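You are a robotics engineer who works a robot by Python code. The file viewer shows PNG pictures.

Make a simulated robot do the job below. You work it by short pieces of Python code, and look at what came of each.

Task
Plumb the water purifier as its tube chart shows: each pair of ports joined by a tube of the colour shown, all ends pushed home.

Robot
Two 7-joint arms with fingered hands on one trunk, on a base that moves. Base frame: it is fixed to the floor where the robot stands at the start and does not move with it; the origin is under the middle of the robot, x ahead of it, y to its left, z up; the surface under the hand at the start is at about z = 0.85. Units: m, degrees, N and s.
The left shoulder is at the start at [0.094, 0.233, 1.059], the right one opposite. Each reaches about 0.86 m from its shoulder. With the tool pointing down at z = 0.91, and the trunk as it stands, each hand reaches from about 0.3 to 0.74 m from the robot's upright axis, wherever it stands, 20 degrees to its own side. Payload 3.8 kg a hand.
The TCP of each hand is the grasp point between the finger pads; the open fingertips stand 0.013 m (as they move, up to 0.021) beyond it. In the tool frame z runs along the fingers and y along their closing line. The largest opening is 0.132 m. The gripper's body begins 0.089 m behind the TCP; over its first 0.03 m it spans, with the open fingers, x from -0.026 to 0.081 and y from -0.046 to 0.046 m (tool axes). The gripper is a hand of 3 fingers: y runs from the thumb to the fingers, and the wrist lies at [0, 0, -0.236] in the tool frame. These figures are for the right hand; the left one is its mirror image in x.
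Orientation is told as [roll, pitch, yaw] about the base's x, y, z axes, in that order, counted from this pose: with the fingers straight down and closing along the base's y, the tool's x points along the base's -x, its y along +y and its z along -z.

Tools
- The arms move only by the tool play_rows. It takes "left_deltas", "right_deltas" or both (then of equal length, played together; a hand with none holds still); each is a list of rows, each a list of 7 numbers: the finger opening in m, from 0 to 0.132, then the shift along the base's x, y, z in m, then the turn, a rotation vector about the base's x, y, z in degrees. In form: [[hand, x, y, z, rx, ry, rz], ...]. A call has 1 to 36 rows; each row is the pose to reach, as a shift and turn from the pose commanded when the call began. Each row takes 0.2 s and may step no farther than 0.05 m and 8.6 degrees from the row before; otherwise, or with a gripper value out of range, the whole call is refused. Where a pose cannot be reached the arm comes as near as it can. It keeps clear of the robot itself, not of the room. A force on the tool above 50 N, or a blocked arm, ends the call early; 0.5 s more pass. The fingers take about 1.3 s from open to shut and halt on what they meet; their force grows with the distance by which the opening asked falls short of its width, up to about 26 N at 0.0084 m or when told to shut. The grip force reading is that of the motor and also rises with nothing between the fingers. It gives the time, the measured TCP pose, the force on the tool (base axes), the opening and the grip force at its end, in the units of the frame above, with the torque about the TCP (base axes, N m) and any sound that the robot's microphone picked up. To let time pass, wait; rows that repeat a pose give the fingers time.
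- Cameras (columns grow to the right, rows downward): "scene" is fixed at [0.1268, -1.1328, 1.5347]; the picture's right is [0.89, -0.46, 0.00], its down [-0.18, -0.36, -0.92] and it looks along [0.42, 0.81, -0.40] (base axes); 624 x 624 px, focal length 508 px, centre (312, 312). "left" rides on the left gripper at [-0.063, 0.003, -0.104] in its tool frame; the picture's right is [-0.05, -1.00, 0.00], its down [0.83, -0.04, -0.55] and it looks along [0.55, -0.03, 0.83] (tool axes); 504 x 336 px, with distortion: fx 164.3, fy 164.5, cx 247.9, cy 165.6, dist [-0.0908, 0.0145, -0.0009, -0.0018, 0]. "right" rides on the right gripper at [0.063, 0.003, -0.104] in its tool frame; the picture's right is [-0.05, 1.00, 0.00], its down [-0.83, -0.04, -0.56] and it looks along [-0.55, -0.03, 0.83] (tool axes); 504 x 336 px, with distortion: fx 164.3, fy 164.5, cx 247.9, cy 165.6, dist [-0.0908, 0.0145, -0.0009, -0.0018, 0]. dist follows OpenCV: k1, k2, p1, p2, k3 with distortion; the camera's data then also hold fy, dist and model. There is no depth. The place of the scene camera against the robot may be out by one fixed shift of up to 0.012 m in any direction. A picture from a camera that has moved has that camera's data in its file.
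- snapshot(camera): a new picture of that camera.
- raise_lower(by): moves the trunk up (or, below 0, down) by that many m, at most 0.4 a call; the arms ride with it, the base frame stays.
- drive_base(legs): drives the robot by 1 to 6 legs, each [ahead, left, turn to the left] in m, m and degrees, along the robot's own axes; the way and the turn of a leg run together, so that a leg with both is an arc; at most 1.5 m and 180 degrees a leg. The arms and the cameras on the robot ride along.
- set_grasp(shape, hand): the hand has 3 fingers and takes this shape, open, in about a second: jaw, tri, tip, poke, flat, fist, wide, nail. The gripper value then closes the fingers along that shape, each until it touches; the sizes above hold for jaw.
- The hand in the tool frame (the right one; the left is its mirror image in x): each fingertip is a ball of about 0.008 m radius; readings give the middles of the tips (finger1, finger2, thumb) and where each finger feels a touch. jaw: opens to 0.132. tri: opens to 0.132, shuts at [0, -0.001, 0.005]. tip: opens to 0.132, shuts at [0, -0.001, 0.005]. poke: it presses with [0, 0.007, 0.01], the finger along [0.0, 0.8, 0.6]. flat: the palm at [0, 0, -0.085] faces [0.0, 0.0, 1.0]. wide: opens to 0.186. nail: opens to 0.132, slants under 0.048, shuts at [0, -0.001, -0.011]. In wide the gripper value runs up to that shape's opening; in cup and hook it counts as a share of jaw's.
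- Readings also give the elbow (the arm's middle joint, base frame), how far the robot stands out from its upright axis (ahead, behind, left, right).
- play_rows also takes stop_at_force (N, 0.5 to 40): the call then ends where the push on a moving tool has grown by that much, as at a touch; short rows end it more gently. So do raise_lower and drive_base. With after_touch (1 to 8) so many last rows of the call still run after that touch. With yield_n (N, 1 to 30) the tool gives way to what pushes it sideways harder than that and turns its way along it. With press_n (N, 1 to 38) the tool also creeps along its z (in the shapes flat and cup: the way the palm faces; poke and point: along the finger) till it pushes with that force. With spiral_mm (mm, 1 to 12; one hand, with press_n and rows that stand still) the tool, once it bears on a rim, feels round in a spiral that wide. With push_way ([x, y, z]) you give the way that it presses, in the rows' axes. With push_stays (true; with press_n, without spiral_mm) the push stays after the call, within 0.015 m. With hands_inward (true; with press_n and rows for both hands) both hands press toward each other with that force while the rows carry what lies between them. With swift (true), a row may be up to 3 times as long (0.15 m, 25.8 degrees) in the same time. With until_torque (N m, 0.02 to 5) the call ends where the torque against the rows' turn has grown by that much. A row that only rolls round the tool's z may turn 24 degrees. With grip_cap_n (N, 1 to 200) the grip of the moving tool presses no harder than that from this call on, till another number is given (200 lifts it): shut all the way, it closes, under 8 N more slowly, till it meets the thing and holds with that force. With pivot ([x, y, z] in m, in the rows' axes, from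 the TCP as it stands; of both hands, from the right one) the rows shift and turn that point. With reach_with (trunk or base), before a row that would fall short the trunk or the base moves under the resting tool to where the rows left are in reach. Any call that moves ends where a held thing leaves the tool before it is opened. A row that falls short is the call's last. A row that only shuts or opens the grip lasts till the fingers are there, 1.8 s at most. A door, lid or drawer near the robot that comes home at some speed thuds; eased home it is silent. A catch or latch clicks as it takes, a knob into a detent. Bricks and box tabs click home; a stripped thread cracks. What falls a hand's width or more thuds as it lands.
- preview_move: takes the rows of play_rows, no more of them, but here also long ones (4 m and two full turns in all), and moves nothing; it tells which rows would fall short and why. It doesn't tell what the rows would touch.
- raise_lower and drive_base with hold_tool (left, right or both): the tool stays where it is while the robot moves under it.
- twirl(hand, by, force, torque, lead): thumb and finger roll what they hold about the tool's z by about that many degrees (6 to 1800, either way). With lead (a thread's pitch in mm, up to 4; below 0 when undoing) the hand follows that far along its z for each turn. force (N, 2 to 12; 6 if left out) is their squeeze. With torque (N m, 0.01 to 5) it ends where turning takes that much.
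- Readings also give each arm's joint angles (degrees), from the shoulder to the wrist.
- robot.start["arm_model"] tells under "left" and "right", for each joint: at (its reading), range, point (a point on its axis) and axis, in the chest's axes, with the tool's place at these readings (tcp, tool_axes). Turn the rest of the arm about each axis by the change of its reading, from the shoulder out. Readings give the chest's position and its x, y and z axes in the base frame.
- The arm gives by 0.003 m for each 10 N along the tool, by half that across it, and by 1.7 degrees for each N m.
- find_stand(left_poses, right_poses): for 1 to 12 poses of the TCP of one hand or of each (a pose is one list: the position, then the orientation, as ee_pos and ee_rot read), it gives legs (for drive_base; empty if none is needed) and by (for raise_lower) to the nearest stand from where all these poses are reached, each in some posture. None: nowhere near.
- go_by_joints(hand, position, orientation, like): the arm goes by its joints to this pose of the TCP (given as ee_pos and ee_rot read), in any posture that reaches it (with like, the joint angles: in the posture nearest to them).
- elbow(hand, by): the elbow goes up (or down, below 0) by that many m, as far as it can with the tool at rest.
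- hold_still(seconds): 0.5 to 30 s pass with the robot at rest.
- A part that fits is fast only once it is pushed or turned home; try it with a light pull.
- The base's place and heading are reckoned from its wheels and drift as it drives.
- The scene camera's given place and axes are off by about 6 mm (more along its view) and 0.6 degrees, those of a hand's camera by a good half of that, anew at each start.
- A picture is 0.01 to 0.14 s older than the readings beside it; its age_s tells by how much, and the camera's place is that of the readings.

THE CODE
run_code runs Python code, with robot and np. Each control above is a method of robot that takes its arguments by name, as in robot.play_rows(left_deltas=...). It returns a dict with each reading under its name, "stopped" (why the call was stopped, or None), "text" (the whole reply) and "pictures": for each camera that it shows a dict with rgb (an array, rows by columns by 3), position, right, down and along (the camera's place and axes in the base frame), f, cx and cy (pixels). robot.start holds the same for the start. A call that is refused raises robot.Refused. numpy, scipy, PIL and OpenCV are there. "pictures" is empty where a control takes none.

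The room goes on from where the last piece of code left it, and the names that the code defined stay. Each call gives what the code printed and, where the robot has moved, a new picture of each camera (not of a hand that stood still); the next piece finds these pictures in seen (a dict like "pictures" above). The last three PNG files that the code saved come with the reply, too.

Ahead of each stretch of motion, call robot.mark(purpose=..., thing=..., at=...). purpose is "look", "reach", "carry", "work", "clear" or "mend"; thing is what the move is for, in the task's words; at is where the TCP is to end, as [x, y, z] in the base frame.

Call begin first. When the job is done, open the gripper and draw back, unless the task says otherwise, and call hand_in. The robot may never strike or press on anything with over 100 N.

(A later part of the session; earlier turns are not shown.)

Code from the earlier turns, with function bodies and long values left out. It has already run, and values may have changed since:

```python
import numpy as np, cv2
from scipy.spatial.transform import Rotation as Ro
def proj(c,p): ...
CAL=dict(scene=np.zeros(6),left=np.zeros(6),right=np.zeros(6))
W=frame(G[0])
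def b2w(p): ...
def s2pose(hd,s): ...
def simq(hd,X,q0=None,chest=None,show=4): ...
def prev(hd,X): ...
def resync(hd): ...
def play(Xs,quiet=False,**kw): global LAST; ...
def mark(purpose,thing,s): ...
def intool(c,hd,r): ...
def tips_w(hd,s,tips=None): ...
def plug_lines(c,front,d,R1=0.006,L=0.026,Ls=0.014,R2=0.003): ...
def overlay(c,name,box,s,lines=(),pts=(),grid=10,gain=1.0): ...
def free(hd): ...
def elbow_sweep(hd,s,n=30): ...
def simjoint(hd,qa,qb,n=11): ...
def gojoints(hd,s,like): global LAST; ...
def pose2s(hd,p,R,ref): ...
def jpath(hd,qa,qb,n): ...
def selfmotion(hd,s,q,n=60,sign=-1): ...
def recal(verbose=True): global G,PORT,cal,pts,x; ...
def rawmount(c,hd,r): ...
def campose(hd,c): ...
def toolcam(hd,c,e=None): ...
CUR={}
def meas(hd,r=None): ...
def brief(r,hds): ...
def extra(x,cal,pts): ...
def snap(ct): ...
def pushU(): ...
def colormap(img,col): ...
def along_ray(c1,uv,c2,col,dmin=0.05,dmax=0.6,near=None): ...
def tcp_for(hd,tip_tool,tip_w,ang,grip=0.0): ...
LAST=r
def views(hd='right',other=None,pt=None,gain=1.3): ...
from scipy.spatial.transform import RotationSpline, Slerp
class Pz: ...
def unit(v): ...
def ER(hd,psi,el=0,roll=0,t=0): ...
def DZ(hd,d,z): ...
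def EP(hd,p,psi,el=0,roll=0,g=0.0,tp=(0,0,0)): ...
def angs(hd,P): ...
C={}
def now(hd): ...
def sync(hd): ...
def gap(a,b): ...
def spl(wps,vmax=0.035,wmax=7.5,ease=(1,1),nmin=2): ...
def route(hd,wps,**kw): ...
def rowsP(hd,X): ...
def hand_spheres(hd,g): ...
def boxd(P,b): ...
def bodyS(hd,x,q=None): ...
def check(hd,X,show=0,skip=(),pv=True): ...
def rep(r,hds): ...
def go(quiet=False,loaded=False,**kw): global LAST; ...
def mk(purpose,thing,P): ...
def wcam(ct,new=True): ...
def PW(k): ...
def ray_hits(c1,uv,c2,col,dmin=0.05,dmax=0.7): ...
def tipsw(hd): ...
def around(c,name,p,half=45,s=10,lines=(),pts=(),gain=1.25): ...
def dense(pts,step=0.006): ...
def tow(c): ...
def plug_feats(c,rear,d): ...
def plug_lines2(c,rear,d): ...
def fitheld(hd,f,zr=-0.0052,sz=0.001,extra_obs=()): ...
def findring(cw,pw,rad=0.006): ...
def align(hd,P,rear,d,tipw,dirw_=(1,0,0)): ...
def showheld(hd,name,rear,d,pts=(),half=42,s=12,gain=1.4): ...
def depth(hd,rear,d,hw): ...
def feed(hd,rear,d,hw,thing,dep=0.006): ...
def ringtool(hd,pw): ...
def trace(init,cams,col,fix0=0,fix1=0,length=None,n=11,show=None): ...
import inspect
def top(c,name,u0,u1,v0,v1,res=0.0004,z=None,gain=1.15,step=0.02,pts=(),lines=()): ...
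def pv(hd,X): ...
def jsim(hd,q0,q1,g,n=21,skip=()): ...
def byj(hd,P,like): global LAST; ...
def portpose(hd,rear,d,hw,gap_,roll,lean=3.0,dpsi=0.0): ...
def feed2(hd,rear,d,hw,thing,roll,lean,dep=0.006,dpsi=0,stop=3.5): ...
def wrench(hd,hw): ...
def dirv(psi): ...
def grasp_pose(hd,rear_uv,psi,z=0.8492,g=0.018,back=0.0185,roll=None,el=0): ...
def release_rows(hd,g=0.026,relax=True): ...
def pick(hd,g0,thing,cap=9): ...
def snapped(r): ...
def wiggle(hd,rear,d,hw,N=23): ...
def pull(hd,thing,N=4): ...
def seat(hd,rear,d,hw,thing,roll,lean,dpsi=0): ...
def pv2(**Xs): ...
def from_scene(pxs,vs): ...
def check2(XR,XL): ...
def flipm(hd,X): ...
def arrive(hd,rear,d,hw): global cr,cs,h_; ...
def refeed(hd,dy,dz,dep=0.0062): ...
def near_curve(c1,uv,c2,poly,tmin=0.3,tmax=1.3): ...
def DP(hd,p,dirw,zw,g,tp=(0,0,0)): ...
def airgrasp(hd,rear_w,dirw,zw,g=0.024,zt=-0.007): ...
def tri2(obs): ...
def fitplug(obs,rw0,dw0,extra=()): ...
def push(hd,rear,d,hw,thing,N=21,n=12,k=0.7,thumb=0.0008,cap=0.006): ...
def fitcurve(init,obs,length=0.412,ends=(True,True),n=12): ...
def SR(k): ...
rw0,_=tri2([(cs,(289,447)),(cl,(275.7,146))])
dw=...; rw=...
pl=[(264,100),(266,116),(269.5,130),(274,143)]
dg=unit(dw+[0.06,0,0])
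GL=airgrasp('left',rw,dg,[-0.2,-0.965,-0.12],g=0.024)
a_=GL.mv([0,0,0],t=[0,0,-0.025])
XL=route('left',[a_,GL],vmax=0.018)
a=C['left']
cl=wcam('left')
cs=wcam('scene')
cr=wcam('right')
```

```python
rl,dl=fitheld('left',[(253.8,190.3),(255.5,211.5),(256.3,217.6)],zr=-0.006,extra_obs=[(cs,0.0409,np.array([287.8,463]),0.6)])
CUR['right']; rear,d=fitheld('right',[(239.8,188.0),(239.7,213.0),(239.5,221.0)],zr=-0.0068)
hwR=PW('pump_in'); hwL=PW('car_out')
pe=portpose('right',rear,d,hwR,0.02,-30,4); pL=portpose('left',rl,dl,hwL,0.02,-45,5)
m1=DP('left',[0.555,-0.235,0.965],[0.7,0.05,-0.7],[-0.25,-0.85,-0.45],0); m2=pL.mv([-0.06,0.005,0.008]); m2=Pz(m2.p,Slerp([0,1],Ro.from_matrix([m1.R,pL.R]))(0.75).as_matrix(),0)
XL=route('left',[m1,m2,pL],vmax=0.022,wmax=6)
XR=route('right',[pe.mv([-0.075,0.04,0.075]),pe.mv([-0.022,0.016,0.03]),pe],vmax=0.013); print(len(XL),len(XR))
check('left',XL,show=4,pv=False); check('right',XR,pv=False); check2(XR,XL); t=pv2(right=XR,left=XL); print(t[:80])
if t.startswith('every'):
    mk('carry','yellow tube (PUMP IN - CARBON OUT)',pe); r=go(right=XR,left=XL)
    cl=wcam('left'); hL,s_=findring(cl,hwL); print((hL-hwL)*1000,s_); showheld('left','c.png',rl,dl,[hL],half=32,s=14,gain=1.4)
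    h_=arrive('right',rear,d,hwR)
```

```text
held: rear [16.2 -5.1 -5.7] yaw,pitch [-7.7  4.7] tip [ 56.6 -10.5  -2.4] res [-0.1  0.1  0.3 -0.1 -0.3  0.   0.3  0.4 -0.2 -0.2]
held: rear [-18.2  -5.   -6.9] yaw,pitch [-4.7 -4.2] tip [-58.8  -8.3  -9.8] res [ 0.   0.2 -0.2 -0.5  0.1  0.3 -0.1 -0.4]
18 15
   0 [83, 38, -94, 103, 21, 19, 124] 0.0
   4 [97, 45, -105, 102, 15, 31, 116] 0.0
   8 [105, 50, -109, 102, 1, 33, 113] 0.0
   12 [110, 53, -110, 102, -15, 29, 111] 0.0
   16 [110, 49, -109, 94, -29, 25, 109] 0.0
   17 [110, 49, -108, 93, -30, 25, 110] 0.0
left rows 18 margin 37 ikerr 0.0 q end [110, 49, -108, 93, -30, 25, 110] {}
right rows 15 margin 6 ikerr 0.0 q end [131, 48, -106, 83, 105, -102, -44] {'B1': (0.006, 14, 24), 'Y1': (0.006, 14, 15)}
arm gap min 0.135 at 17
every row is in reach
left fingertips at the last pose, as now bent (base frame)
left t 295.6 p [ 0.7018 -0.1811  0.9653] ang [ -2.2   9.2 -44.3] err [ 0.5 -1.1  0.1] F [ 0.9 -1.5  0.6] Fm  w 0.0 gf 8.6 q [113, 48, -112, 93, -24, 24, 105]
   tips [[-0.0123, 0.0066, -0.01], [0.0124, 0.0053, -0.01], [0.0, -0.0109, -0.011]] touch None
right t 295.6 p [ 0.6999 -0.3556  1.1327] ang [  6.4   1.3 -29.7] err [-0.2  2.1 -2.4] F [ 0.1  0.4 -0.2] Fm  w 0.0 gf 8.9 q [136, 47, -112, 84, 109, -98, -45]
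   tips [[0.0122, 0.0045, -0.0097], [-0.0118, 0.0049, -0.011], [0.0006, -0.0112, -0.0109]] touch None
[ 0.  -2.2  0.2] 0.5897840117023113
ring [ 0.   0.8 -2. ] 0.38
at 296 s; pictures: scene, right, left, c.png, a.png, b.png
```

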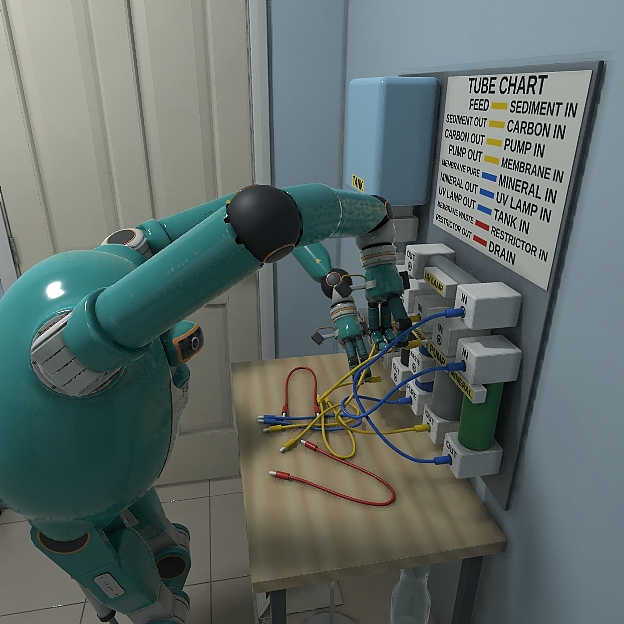

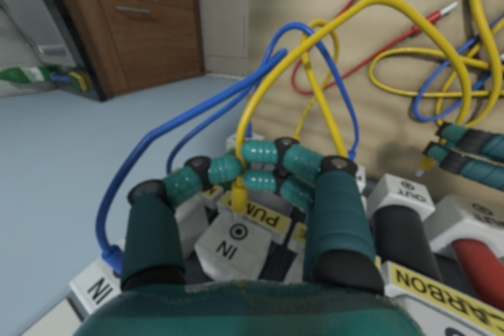

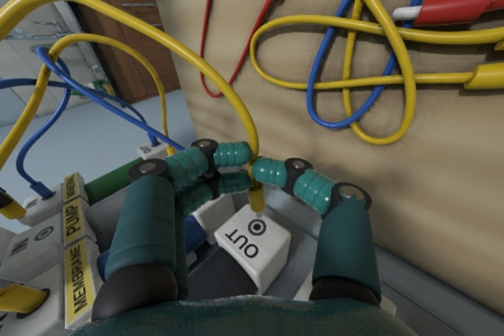

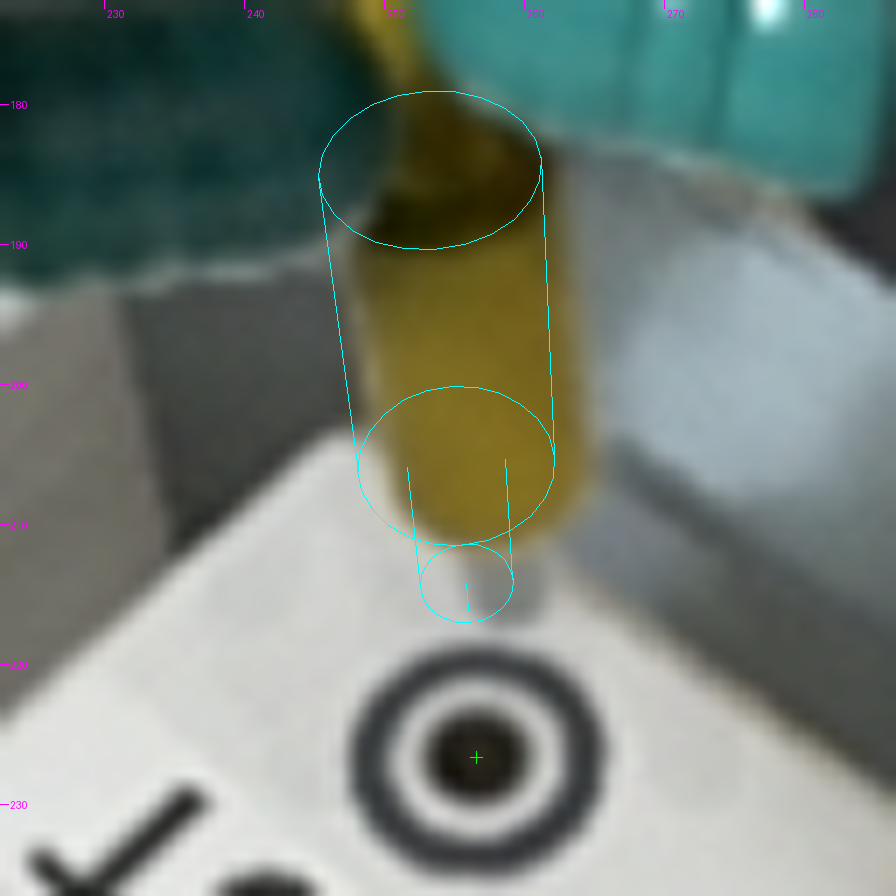

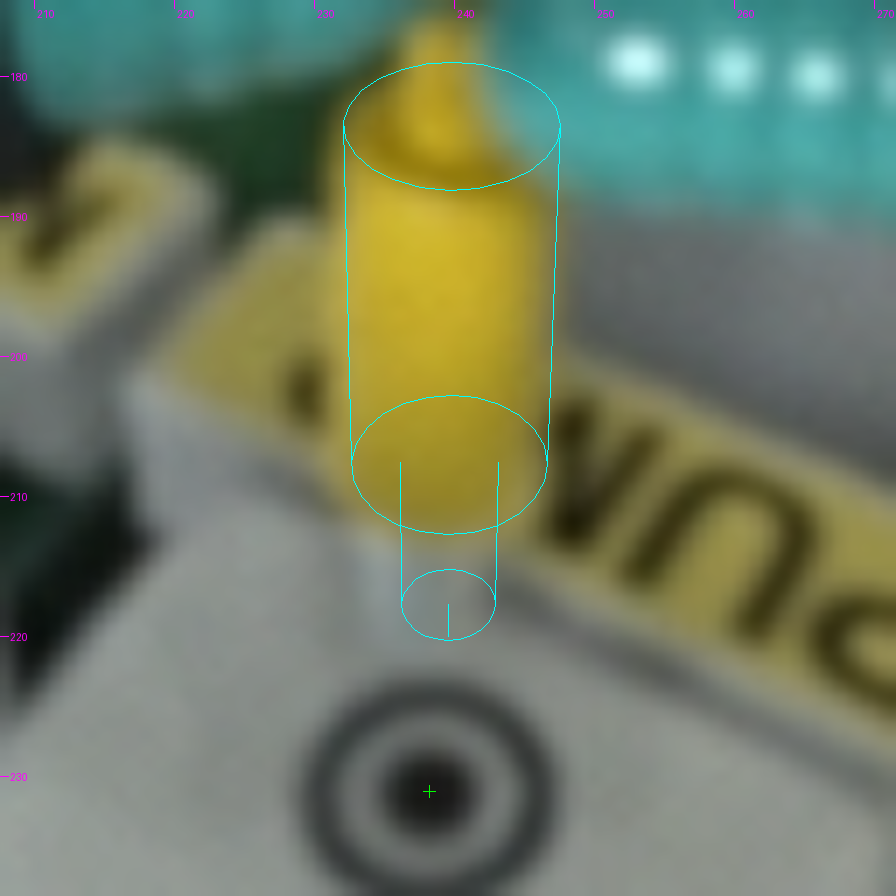

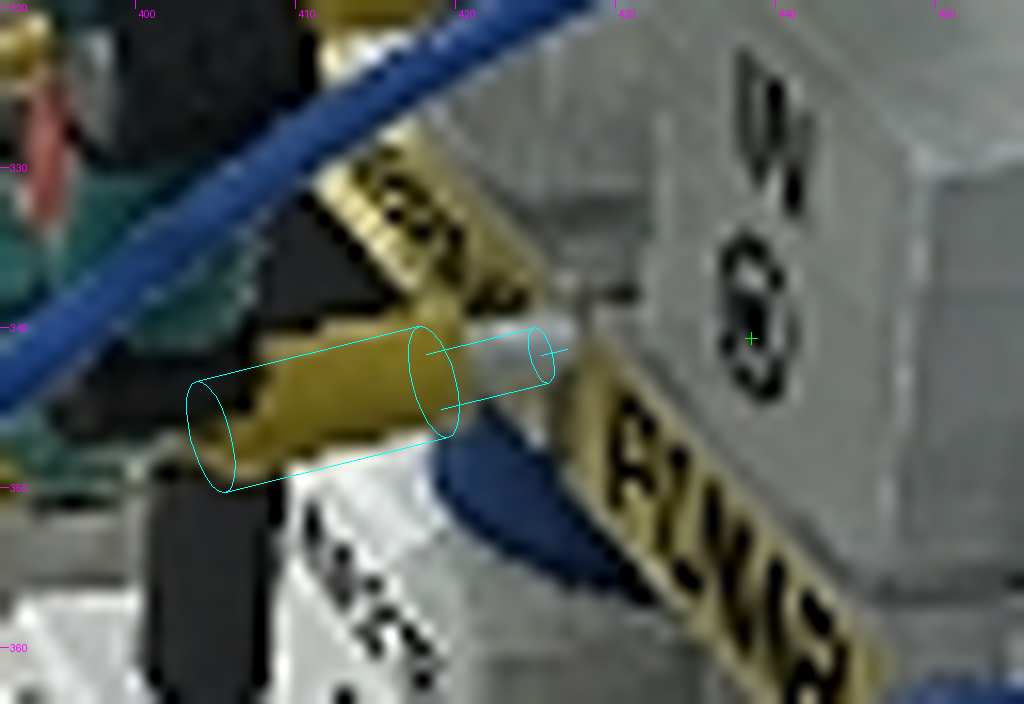

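```python
def camP(hd):
    p,R=campose(hd,CUR[hd]); return Pz(b2w(p),W.T@R,0)
def seat(hd,rear,d,hw,thing,roll,lean,dpsi=0):
    C[hd]=camP(hd); print('tip-hole',((C[hd].at(rear+d*0.0409)-hw)*1000).round(1))
    dp=feed2(hd,rear,d,hw,thing,roll,lean,dpsi=dpsi); ok=False
    if dp[0]>3.2:
        r=push(hd,rear,d,hw,thing); ok=snapped(r)
        if ok: pull(hd,thing)
    c=wcam(hd); showheld(hd,'a.png',rear,d,[hw],half=32,s=14,gain=1.4); cs=wcam('scene'); around(cs,'b.png',hw,(32,22),16,(),[hw],1.3); print('SNAP',ok); return ok
rear,d=fitheld('right',[(239.0,188.2),(238.3,213.2),(237.8,221.3)],zr=-0.0068,extra_obs=[(cs,0.0409,np.array([427.3,341.6]),0.6)])
ok=seat('right',rear,d,h_,'yellow tube at PUMP IN',-30,4)
```

```text
held: rear [-18.4  -5.5  -6.9] yaw,pitch [-6.1 -4.2] tip [-58.9  -9.8  -9.9] res [ 0.1  0.3 -0.2 -0.6  0.2  0.1 -0.1 -0.4  0.3 -0.5]
tip-hole [-20.    0.2   0.6]
right t 297.8 p [ 0.7233 -0.3565  1.1343] ang [  6.8   0.6 -30.3] err [-2.4  0.4  1.4] F [-1.5  0.7 -1.1] Fm  w 0.0 gf 9.2 q [134, 44, -112, 76, 108, -99, -50]
   tips [[0.0122, 0.0045, -0.0097], [-0.0118, 0.0049, -0.011], [0.0006, -0.0112, -0.0109]] touch None
  >> stopped in row 7 (right hand): the force on the tool changed by as much as was asked; the commanded pose now lies on the row's line, as far along as the tool got
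depth [ 3.6 -0.1  1.6]
side shift [0.  1.2 4.1]
right t 300.5 p [ 0.7373 -0.3539  1.1377] ang [  7.    0.2 -30.3] err [14.   1.4 -0.6] F [-14.9   0.3  -1.3] Fm [-13.9   1.1  -0.5] w 0.0 gf 9.2 q [133, 42, -112, 70, 107, -100, -53]
   tips [[0.0124, 0.0061, -0.0095], [-0.0118, 0.0049, -0.011], [-0.0002, -0.0095, -0.0114]] touch [None, [-0.0161, 0.0012, -0.0079], None]
  >> heard: snap
depth [17.7  2.7  4.5]
F [-13.9   1.1  -0.5] M at hole [ 0.003  0.018 -0.003]
right t 301.6 p [ 0.7323 -0.3563  1.1389] ang [  7.    0.5 -30.4] err [-1.7 -2.3  1.2] F [6.3 1.3 0.2] Fm [3.5 1.2 0.6] w 0.0 gf 9.6 q [133, 43, -111, 73, 107, -100, -52]
   tips [[0.012, 0.0057, -0.0098], [-0.0113, 0.0053, -0.0105], [-0.0004, -0.011, -0.0113]] touch None
pull moved mm -5.0
SNAP True
at 302 s; pictures: scene, right, a.png, b.png
```

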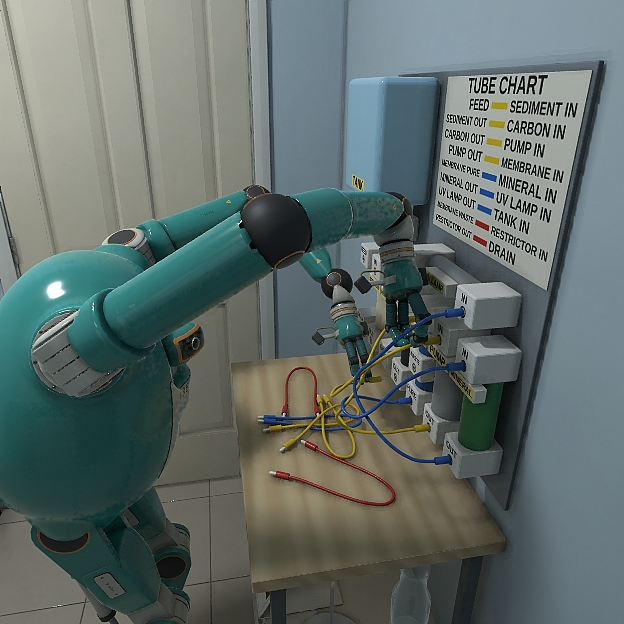

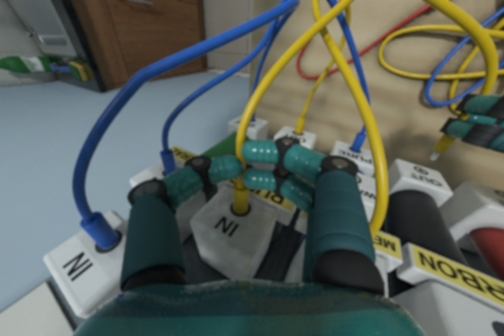

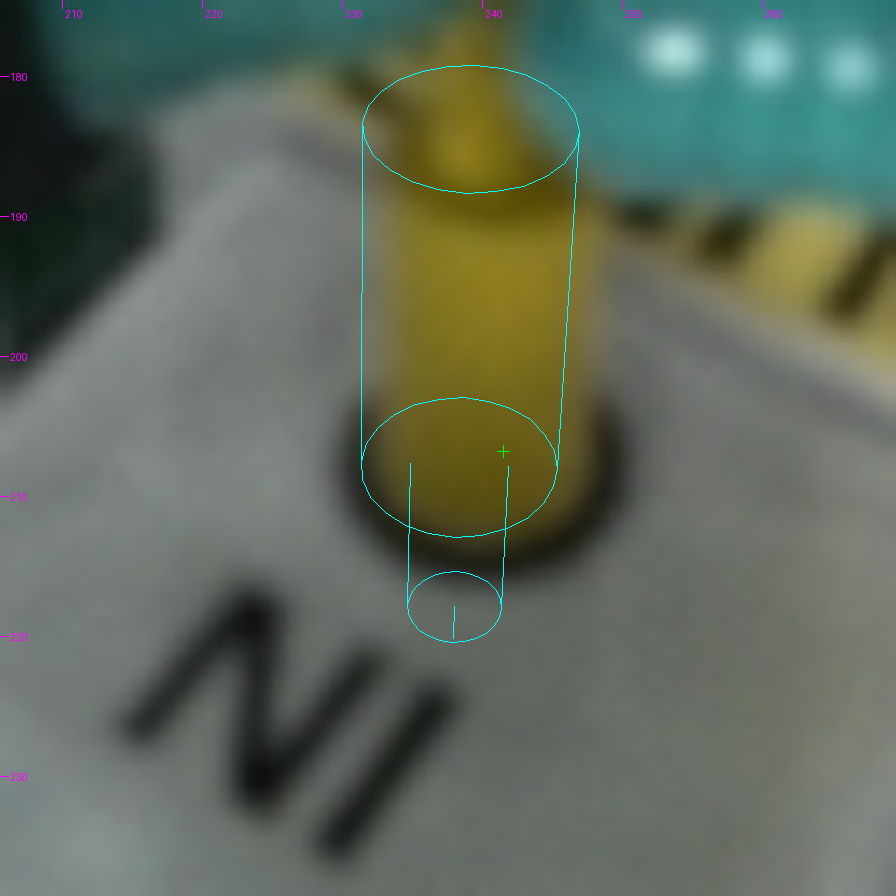

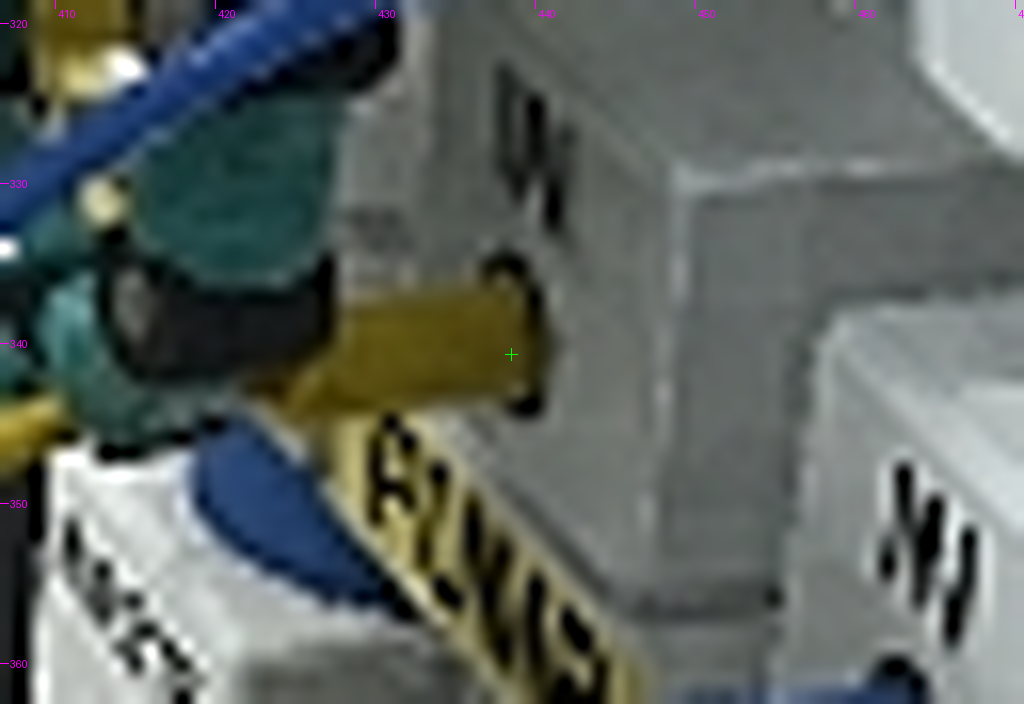

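```python
cr=wcam('right'); cl=wcam('left'); cs=wcam('scene'); hL,s_=findring(cl,hwL); print((hL-hwL)*1000,s_)
rl,dl=fitheld('left',[(255.3,190.2),(258.0,212.0),(258.6,217.6)],zr=-0.0058); P=camP('left')
showheld('left','a.png',rl,dl,[hL],half=32,s=14,gain=1.4)
around(cr,'b.png',P.at(rl+dl*0.04),(30,30),15,plug_lines2(cr,P.at(rl),P.R@dl),[hL],1.3)
around(cs,'c.png',P.at(rl+dl*0.04),(32,22),16,plug_lines2(cs,P.at(rl),P.R@dl),[hL],1.3)
```

```text
[ 0.  -1.4  0.6] 0.589014262192973
held: rear [16.1 -6.1 -5.9] yaw,pitch [-9.4  4.2] tip [ 56.3 -12.7  -2.9] res [ 0.1  0.2 -0.2 -0.8  0.1  0.5 -0.1  0.4]
at 302 s; pictures: a.png, b.png, c.png
```

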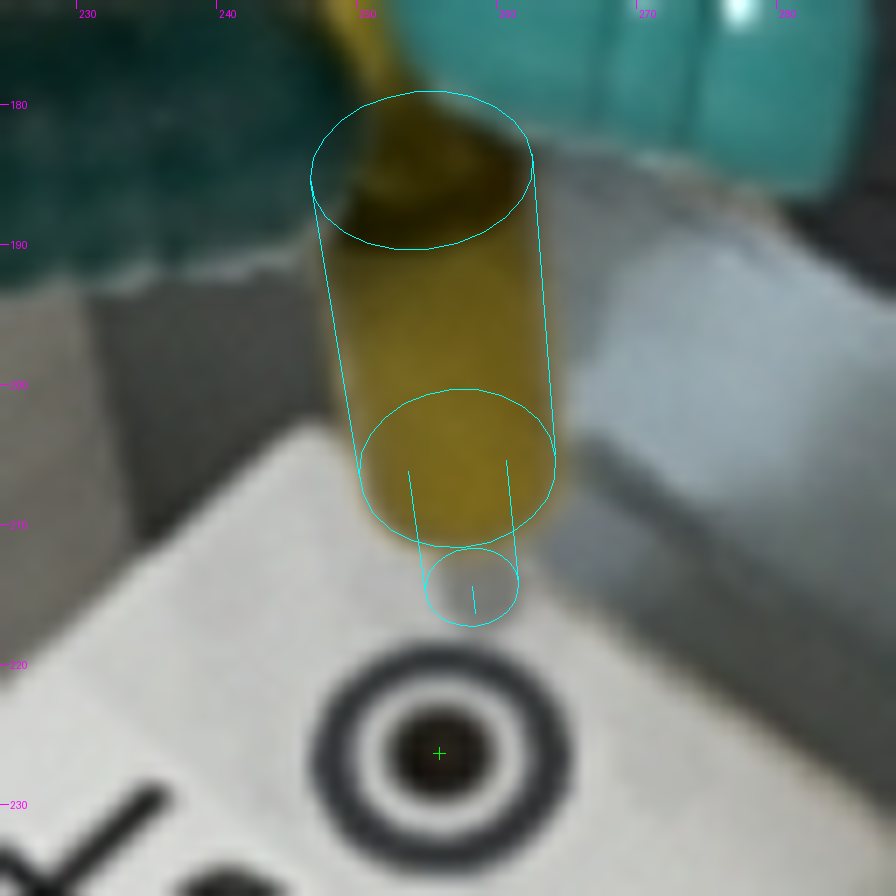

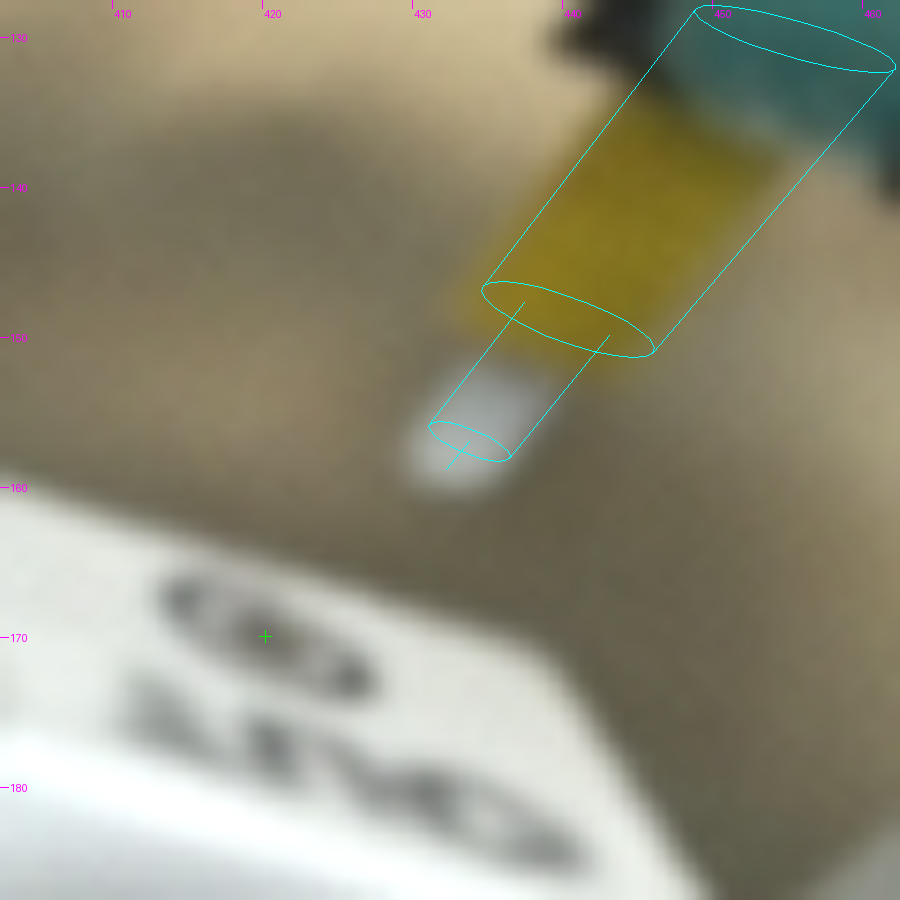

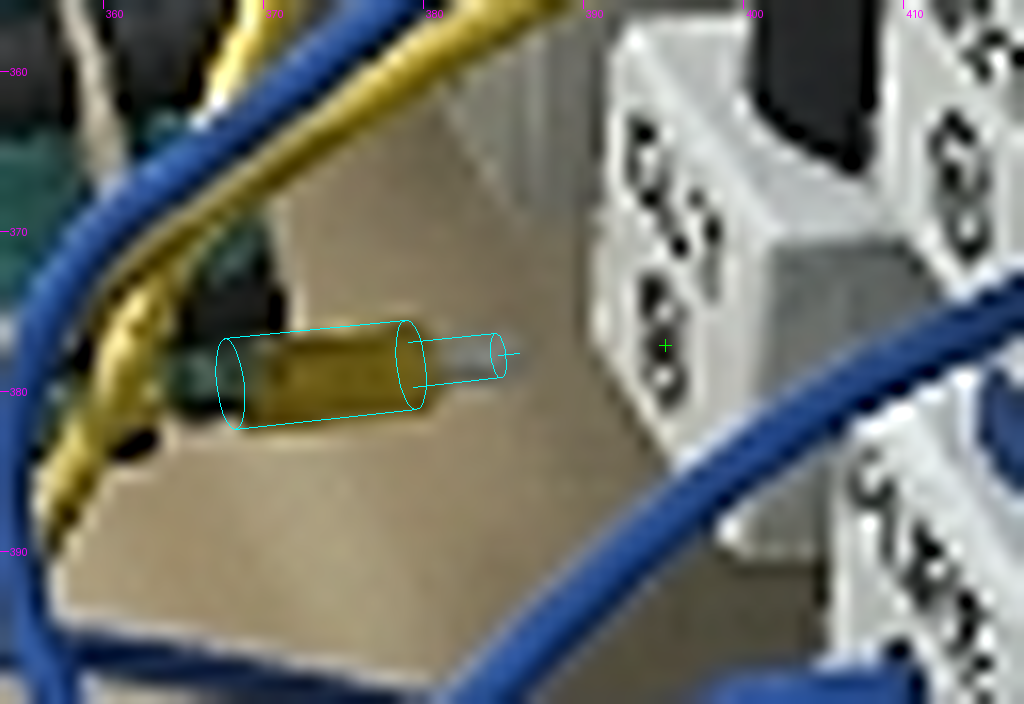

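```python
rl,dl=fitheld('left',[(255.3,190.2),(258.0,212.0),(258.6,217.8)],zr=-0.0058,extra_obs=[(cr,0.0409,np.array([431.4,159.8]),1.0),(cs,0.0409,np.array([386.3,378.0]),0.7)])
R_=release_rows('right'); b=R_[-1].mv([-0.003,0,0],t=[0,0,-0.028]); b2=b.mv([-0.05,0.015,0.035])
mk('clear','yellow tube at PUMP IN',b2); r=go(right=R_+spl([R_[-1],b,b2]))
cl=wcam('left'); hL,s_=findring(cl,hwL); print((hL-hwL)*1000,s_)
ok=seat('left',rl,dl,hL,'yellow tube at CARBON OUT',-45,4.5)
```

```text
held: rear [16.8 -6.2 -5.3] yaw,pitch [-9.4  3.9] tip [ 57.  -12.8  -2.5] res [ 0.1  0.4 -0.2 -0.6  0.1  0.4  0.5  0.3  0.3 -0.7  0.1 -0.4]
right t 304.5 p [ 0.6775 -0.3266  1.1967] ang [  6.9   0.5 -30.4] err [-0.8  0.6 -1.4] F [-0.2  0.5  0. ] Fm  w 0.0246 gf 0.1 q [142, 44, -112, 80, 114, -104, -47]
[ 0.  -1.2  0.6] 0.5900115930983025
tip-hole [-18.9   2.6  -1.7]
left t 306.3 p [ 0.7235 -0.1836  0.9661] ang [ -3.4   9.8 -44.4] err [-2.9 -2.2 -0.3] F [-2.5  0.1  0.1] Fm  w 0.0 gf 9.0 q [110, 46, -109, 86, -23, 29, 102]
   tips [[-0.0123, 0.0066, -0.01], [0.0124, 0.0053, -0.01], [0.0, -0.0109, -0.011]] touch None
depth [ 3.1 -2.1 -0.3]
SNAP False
at 306 s; pictures: scene, right, left, a.png, b.png
```

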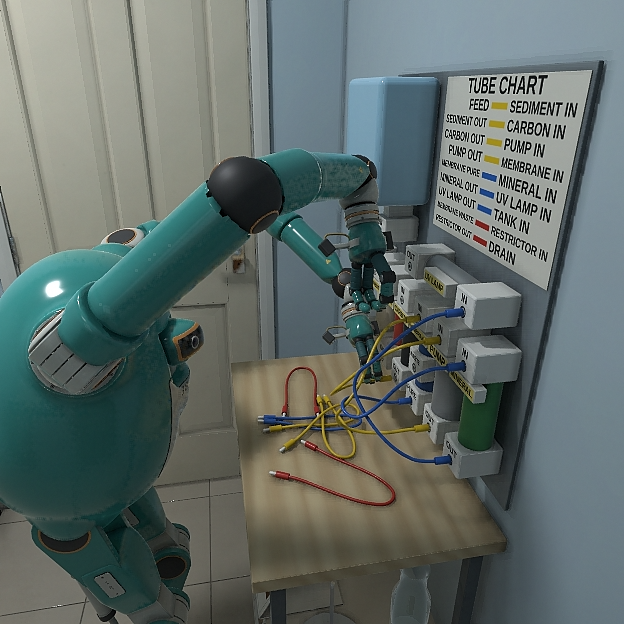

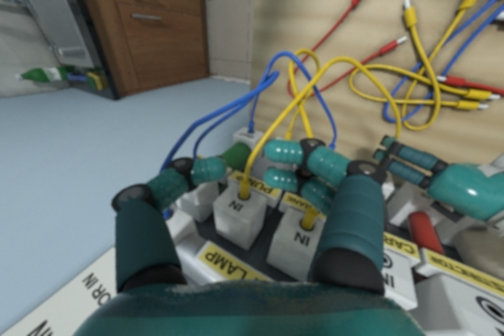

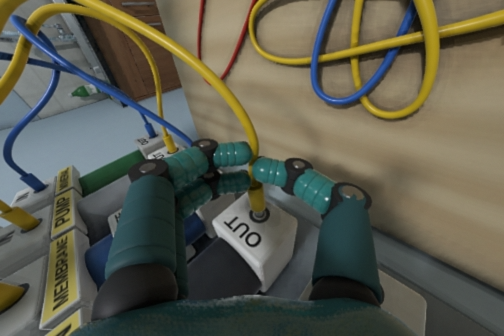

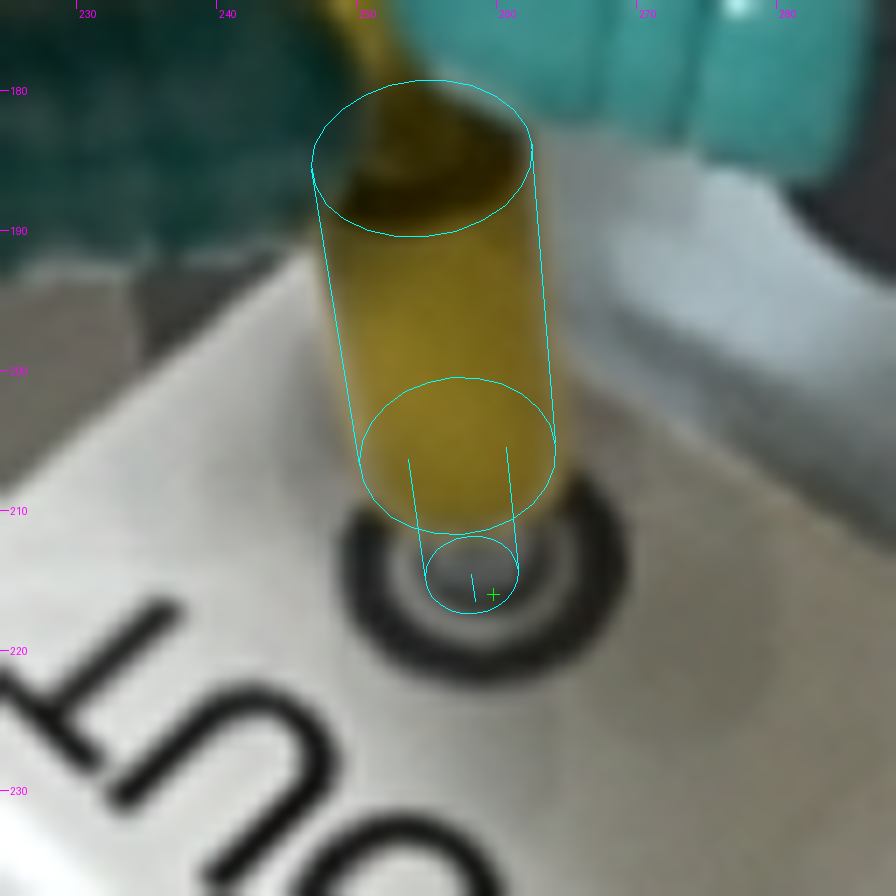

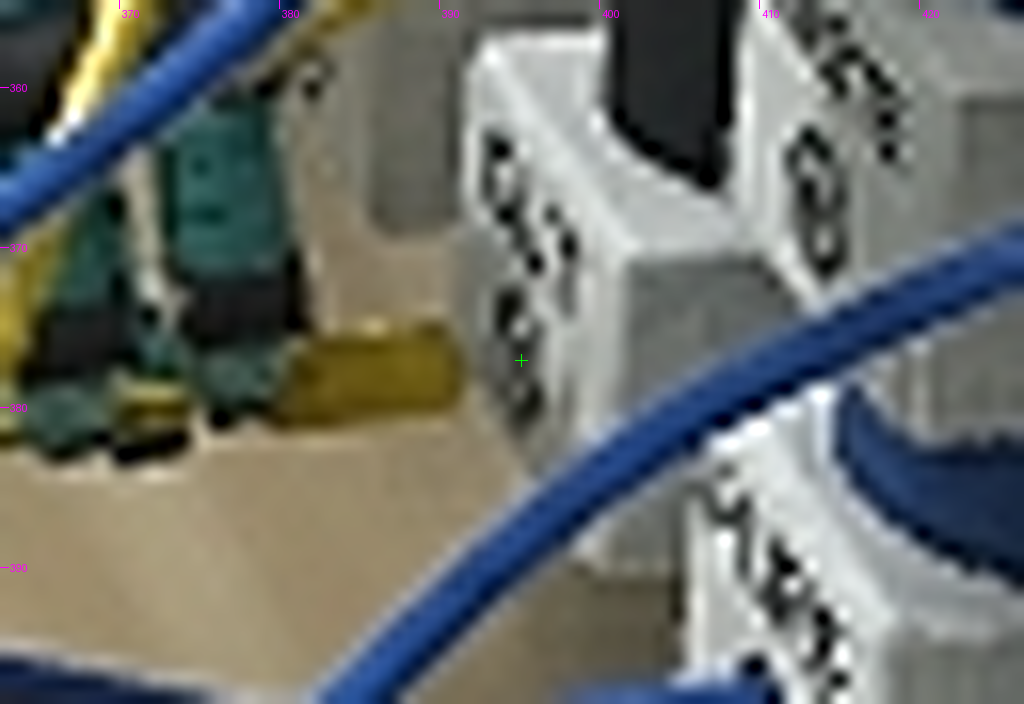

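```python
def finish(hd,rear,d,hw,thing,**kw):
    r=push(hd,rear,d,hw,thing,**kw); ok=snapped(r)
    if ok: pull(hd,thing)
    c=wcam(hd); showheld(hd,'a.png',rear,d,[hw],half=32,s=14,gain=1.4); cs=wcam('scene'); around(cs,'b.png',hw,(32,22),16,(),[hw],1.3); print('SNAP',ok); return ok
ok=finish('left',rl,dl,hL,'yellow tube at CARBON OUT')
```

```text
side shift [ 0.   0.8 -0.3]
left t 308.9 p [ 0.7387 -0.1828  0.9664] ang [ -4.    9.5 -44.3] err [12.3 -2.3  0.3] F [-19.7   1.    2.3] Fm [-18.6   0.7   2. ] w 0.0 gf 8.9 q [108, 44, -108, 80, -23, 34, 100]
   tips [[-0.0123, 0.0066, -0.01], [0.0117, 0.0061, -0.0114], [-0.0005, -0.0102, -0.0122]] touch [None, [0.0136, 0.0012, -0.0086], None]
  >> heard: snap
depth [18.4 -2.  -0.3]
F [-18.6   0.7   2. ] M at hole [ 0.008 -0.026 -0.035]
left t 310.2 p [ 0.7329 -0.1795  0.9668] ang [ -3.1  10.  -44.3] err [-1.5  3.4  0.4] F [ 6.  -1.2 -0.6] Fm [ 2.9 -0.5  0.3] w 0.0 gf 9.1 q [110, 46, -109, 84, -23, 30, 101]
   tips [[-0.0123, 0.0066, -0.01], [0.0121, 0.0055, -0.0099], [0.0, -0.0111, -0.0104]] touch None
pull moved mm -5.8
SNAP True
at 310 s; pictures: scene, left, a.png, b.png
```

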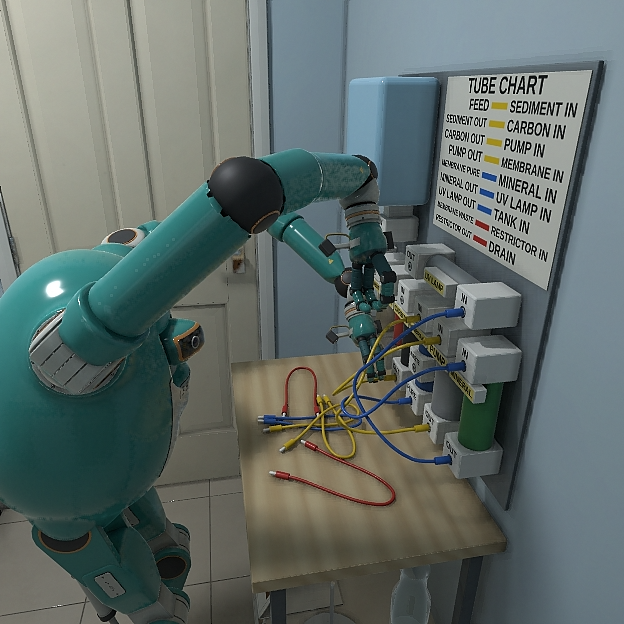

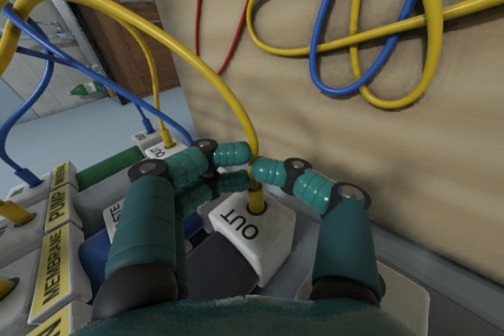

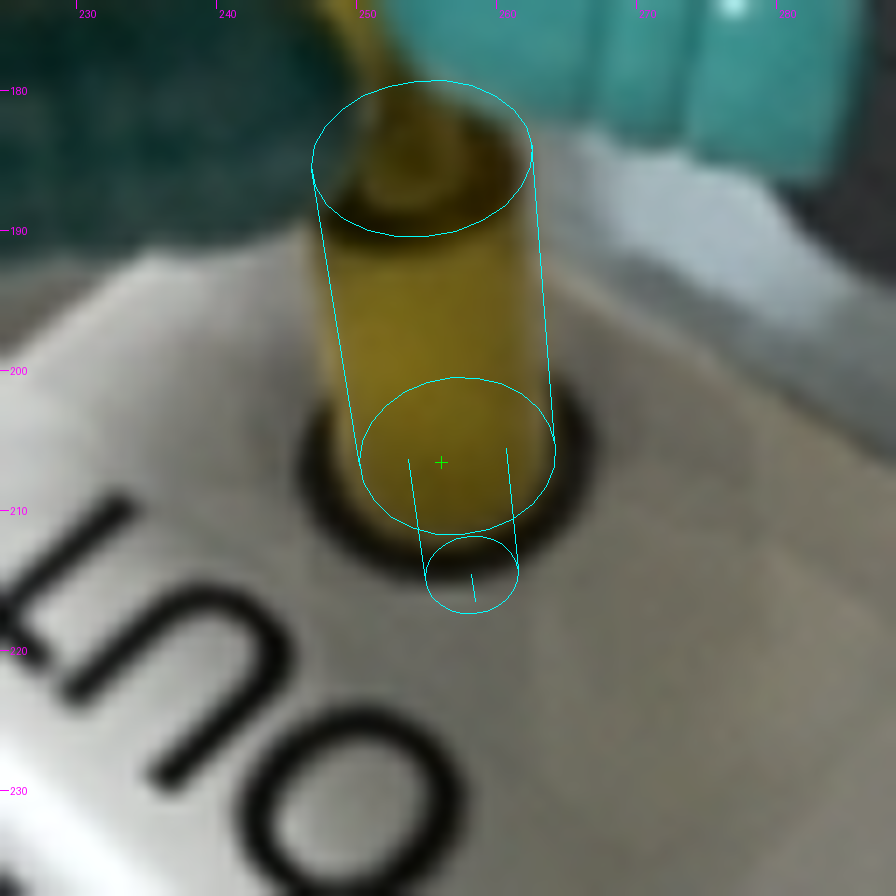

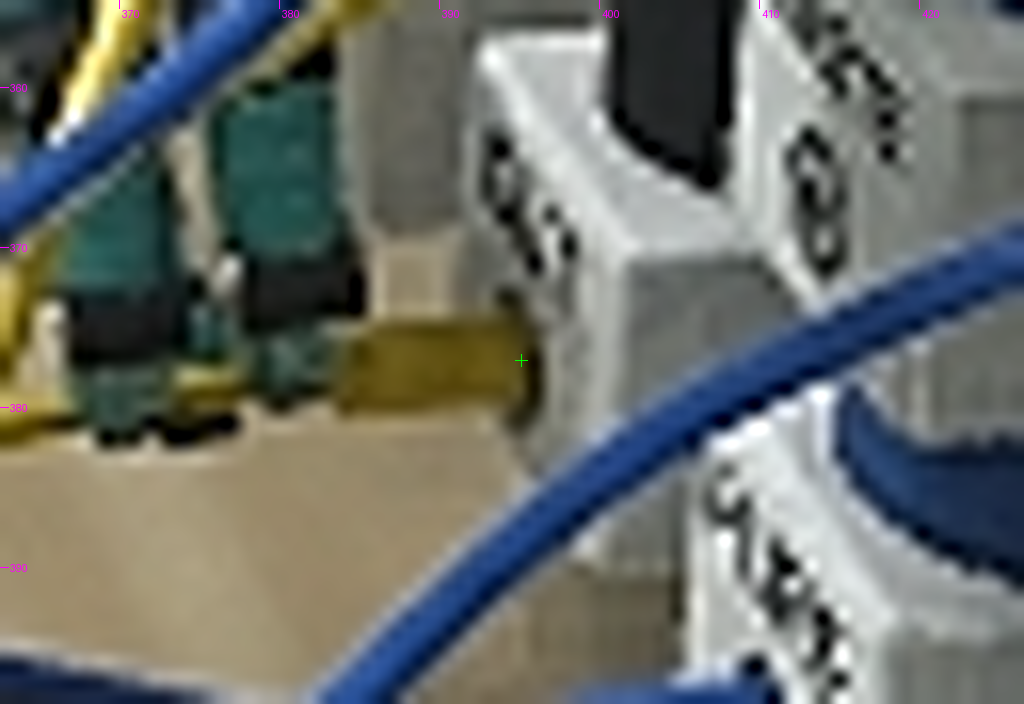

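```python
cs=wcam('scene'); cr=wcam('right'); cl=wcam('left')
top(cs,'a.png',0.44,0.74,-0.44,-0.10,0.0003)
overlay(cs,'b.png',(300,300,470,470),7,gain=1.3)
overlay(cr,'c.png',(200,20,460,200),5,gain=1.2)
```

```text
at 310 s; pictures: a.png, b.png, c.png
```

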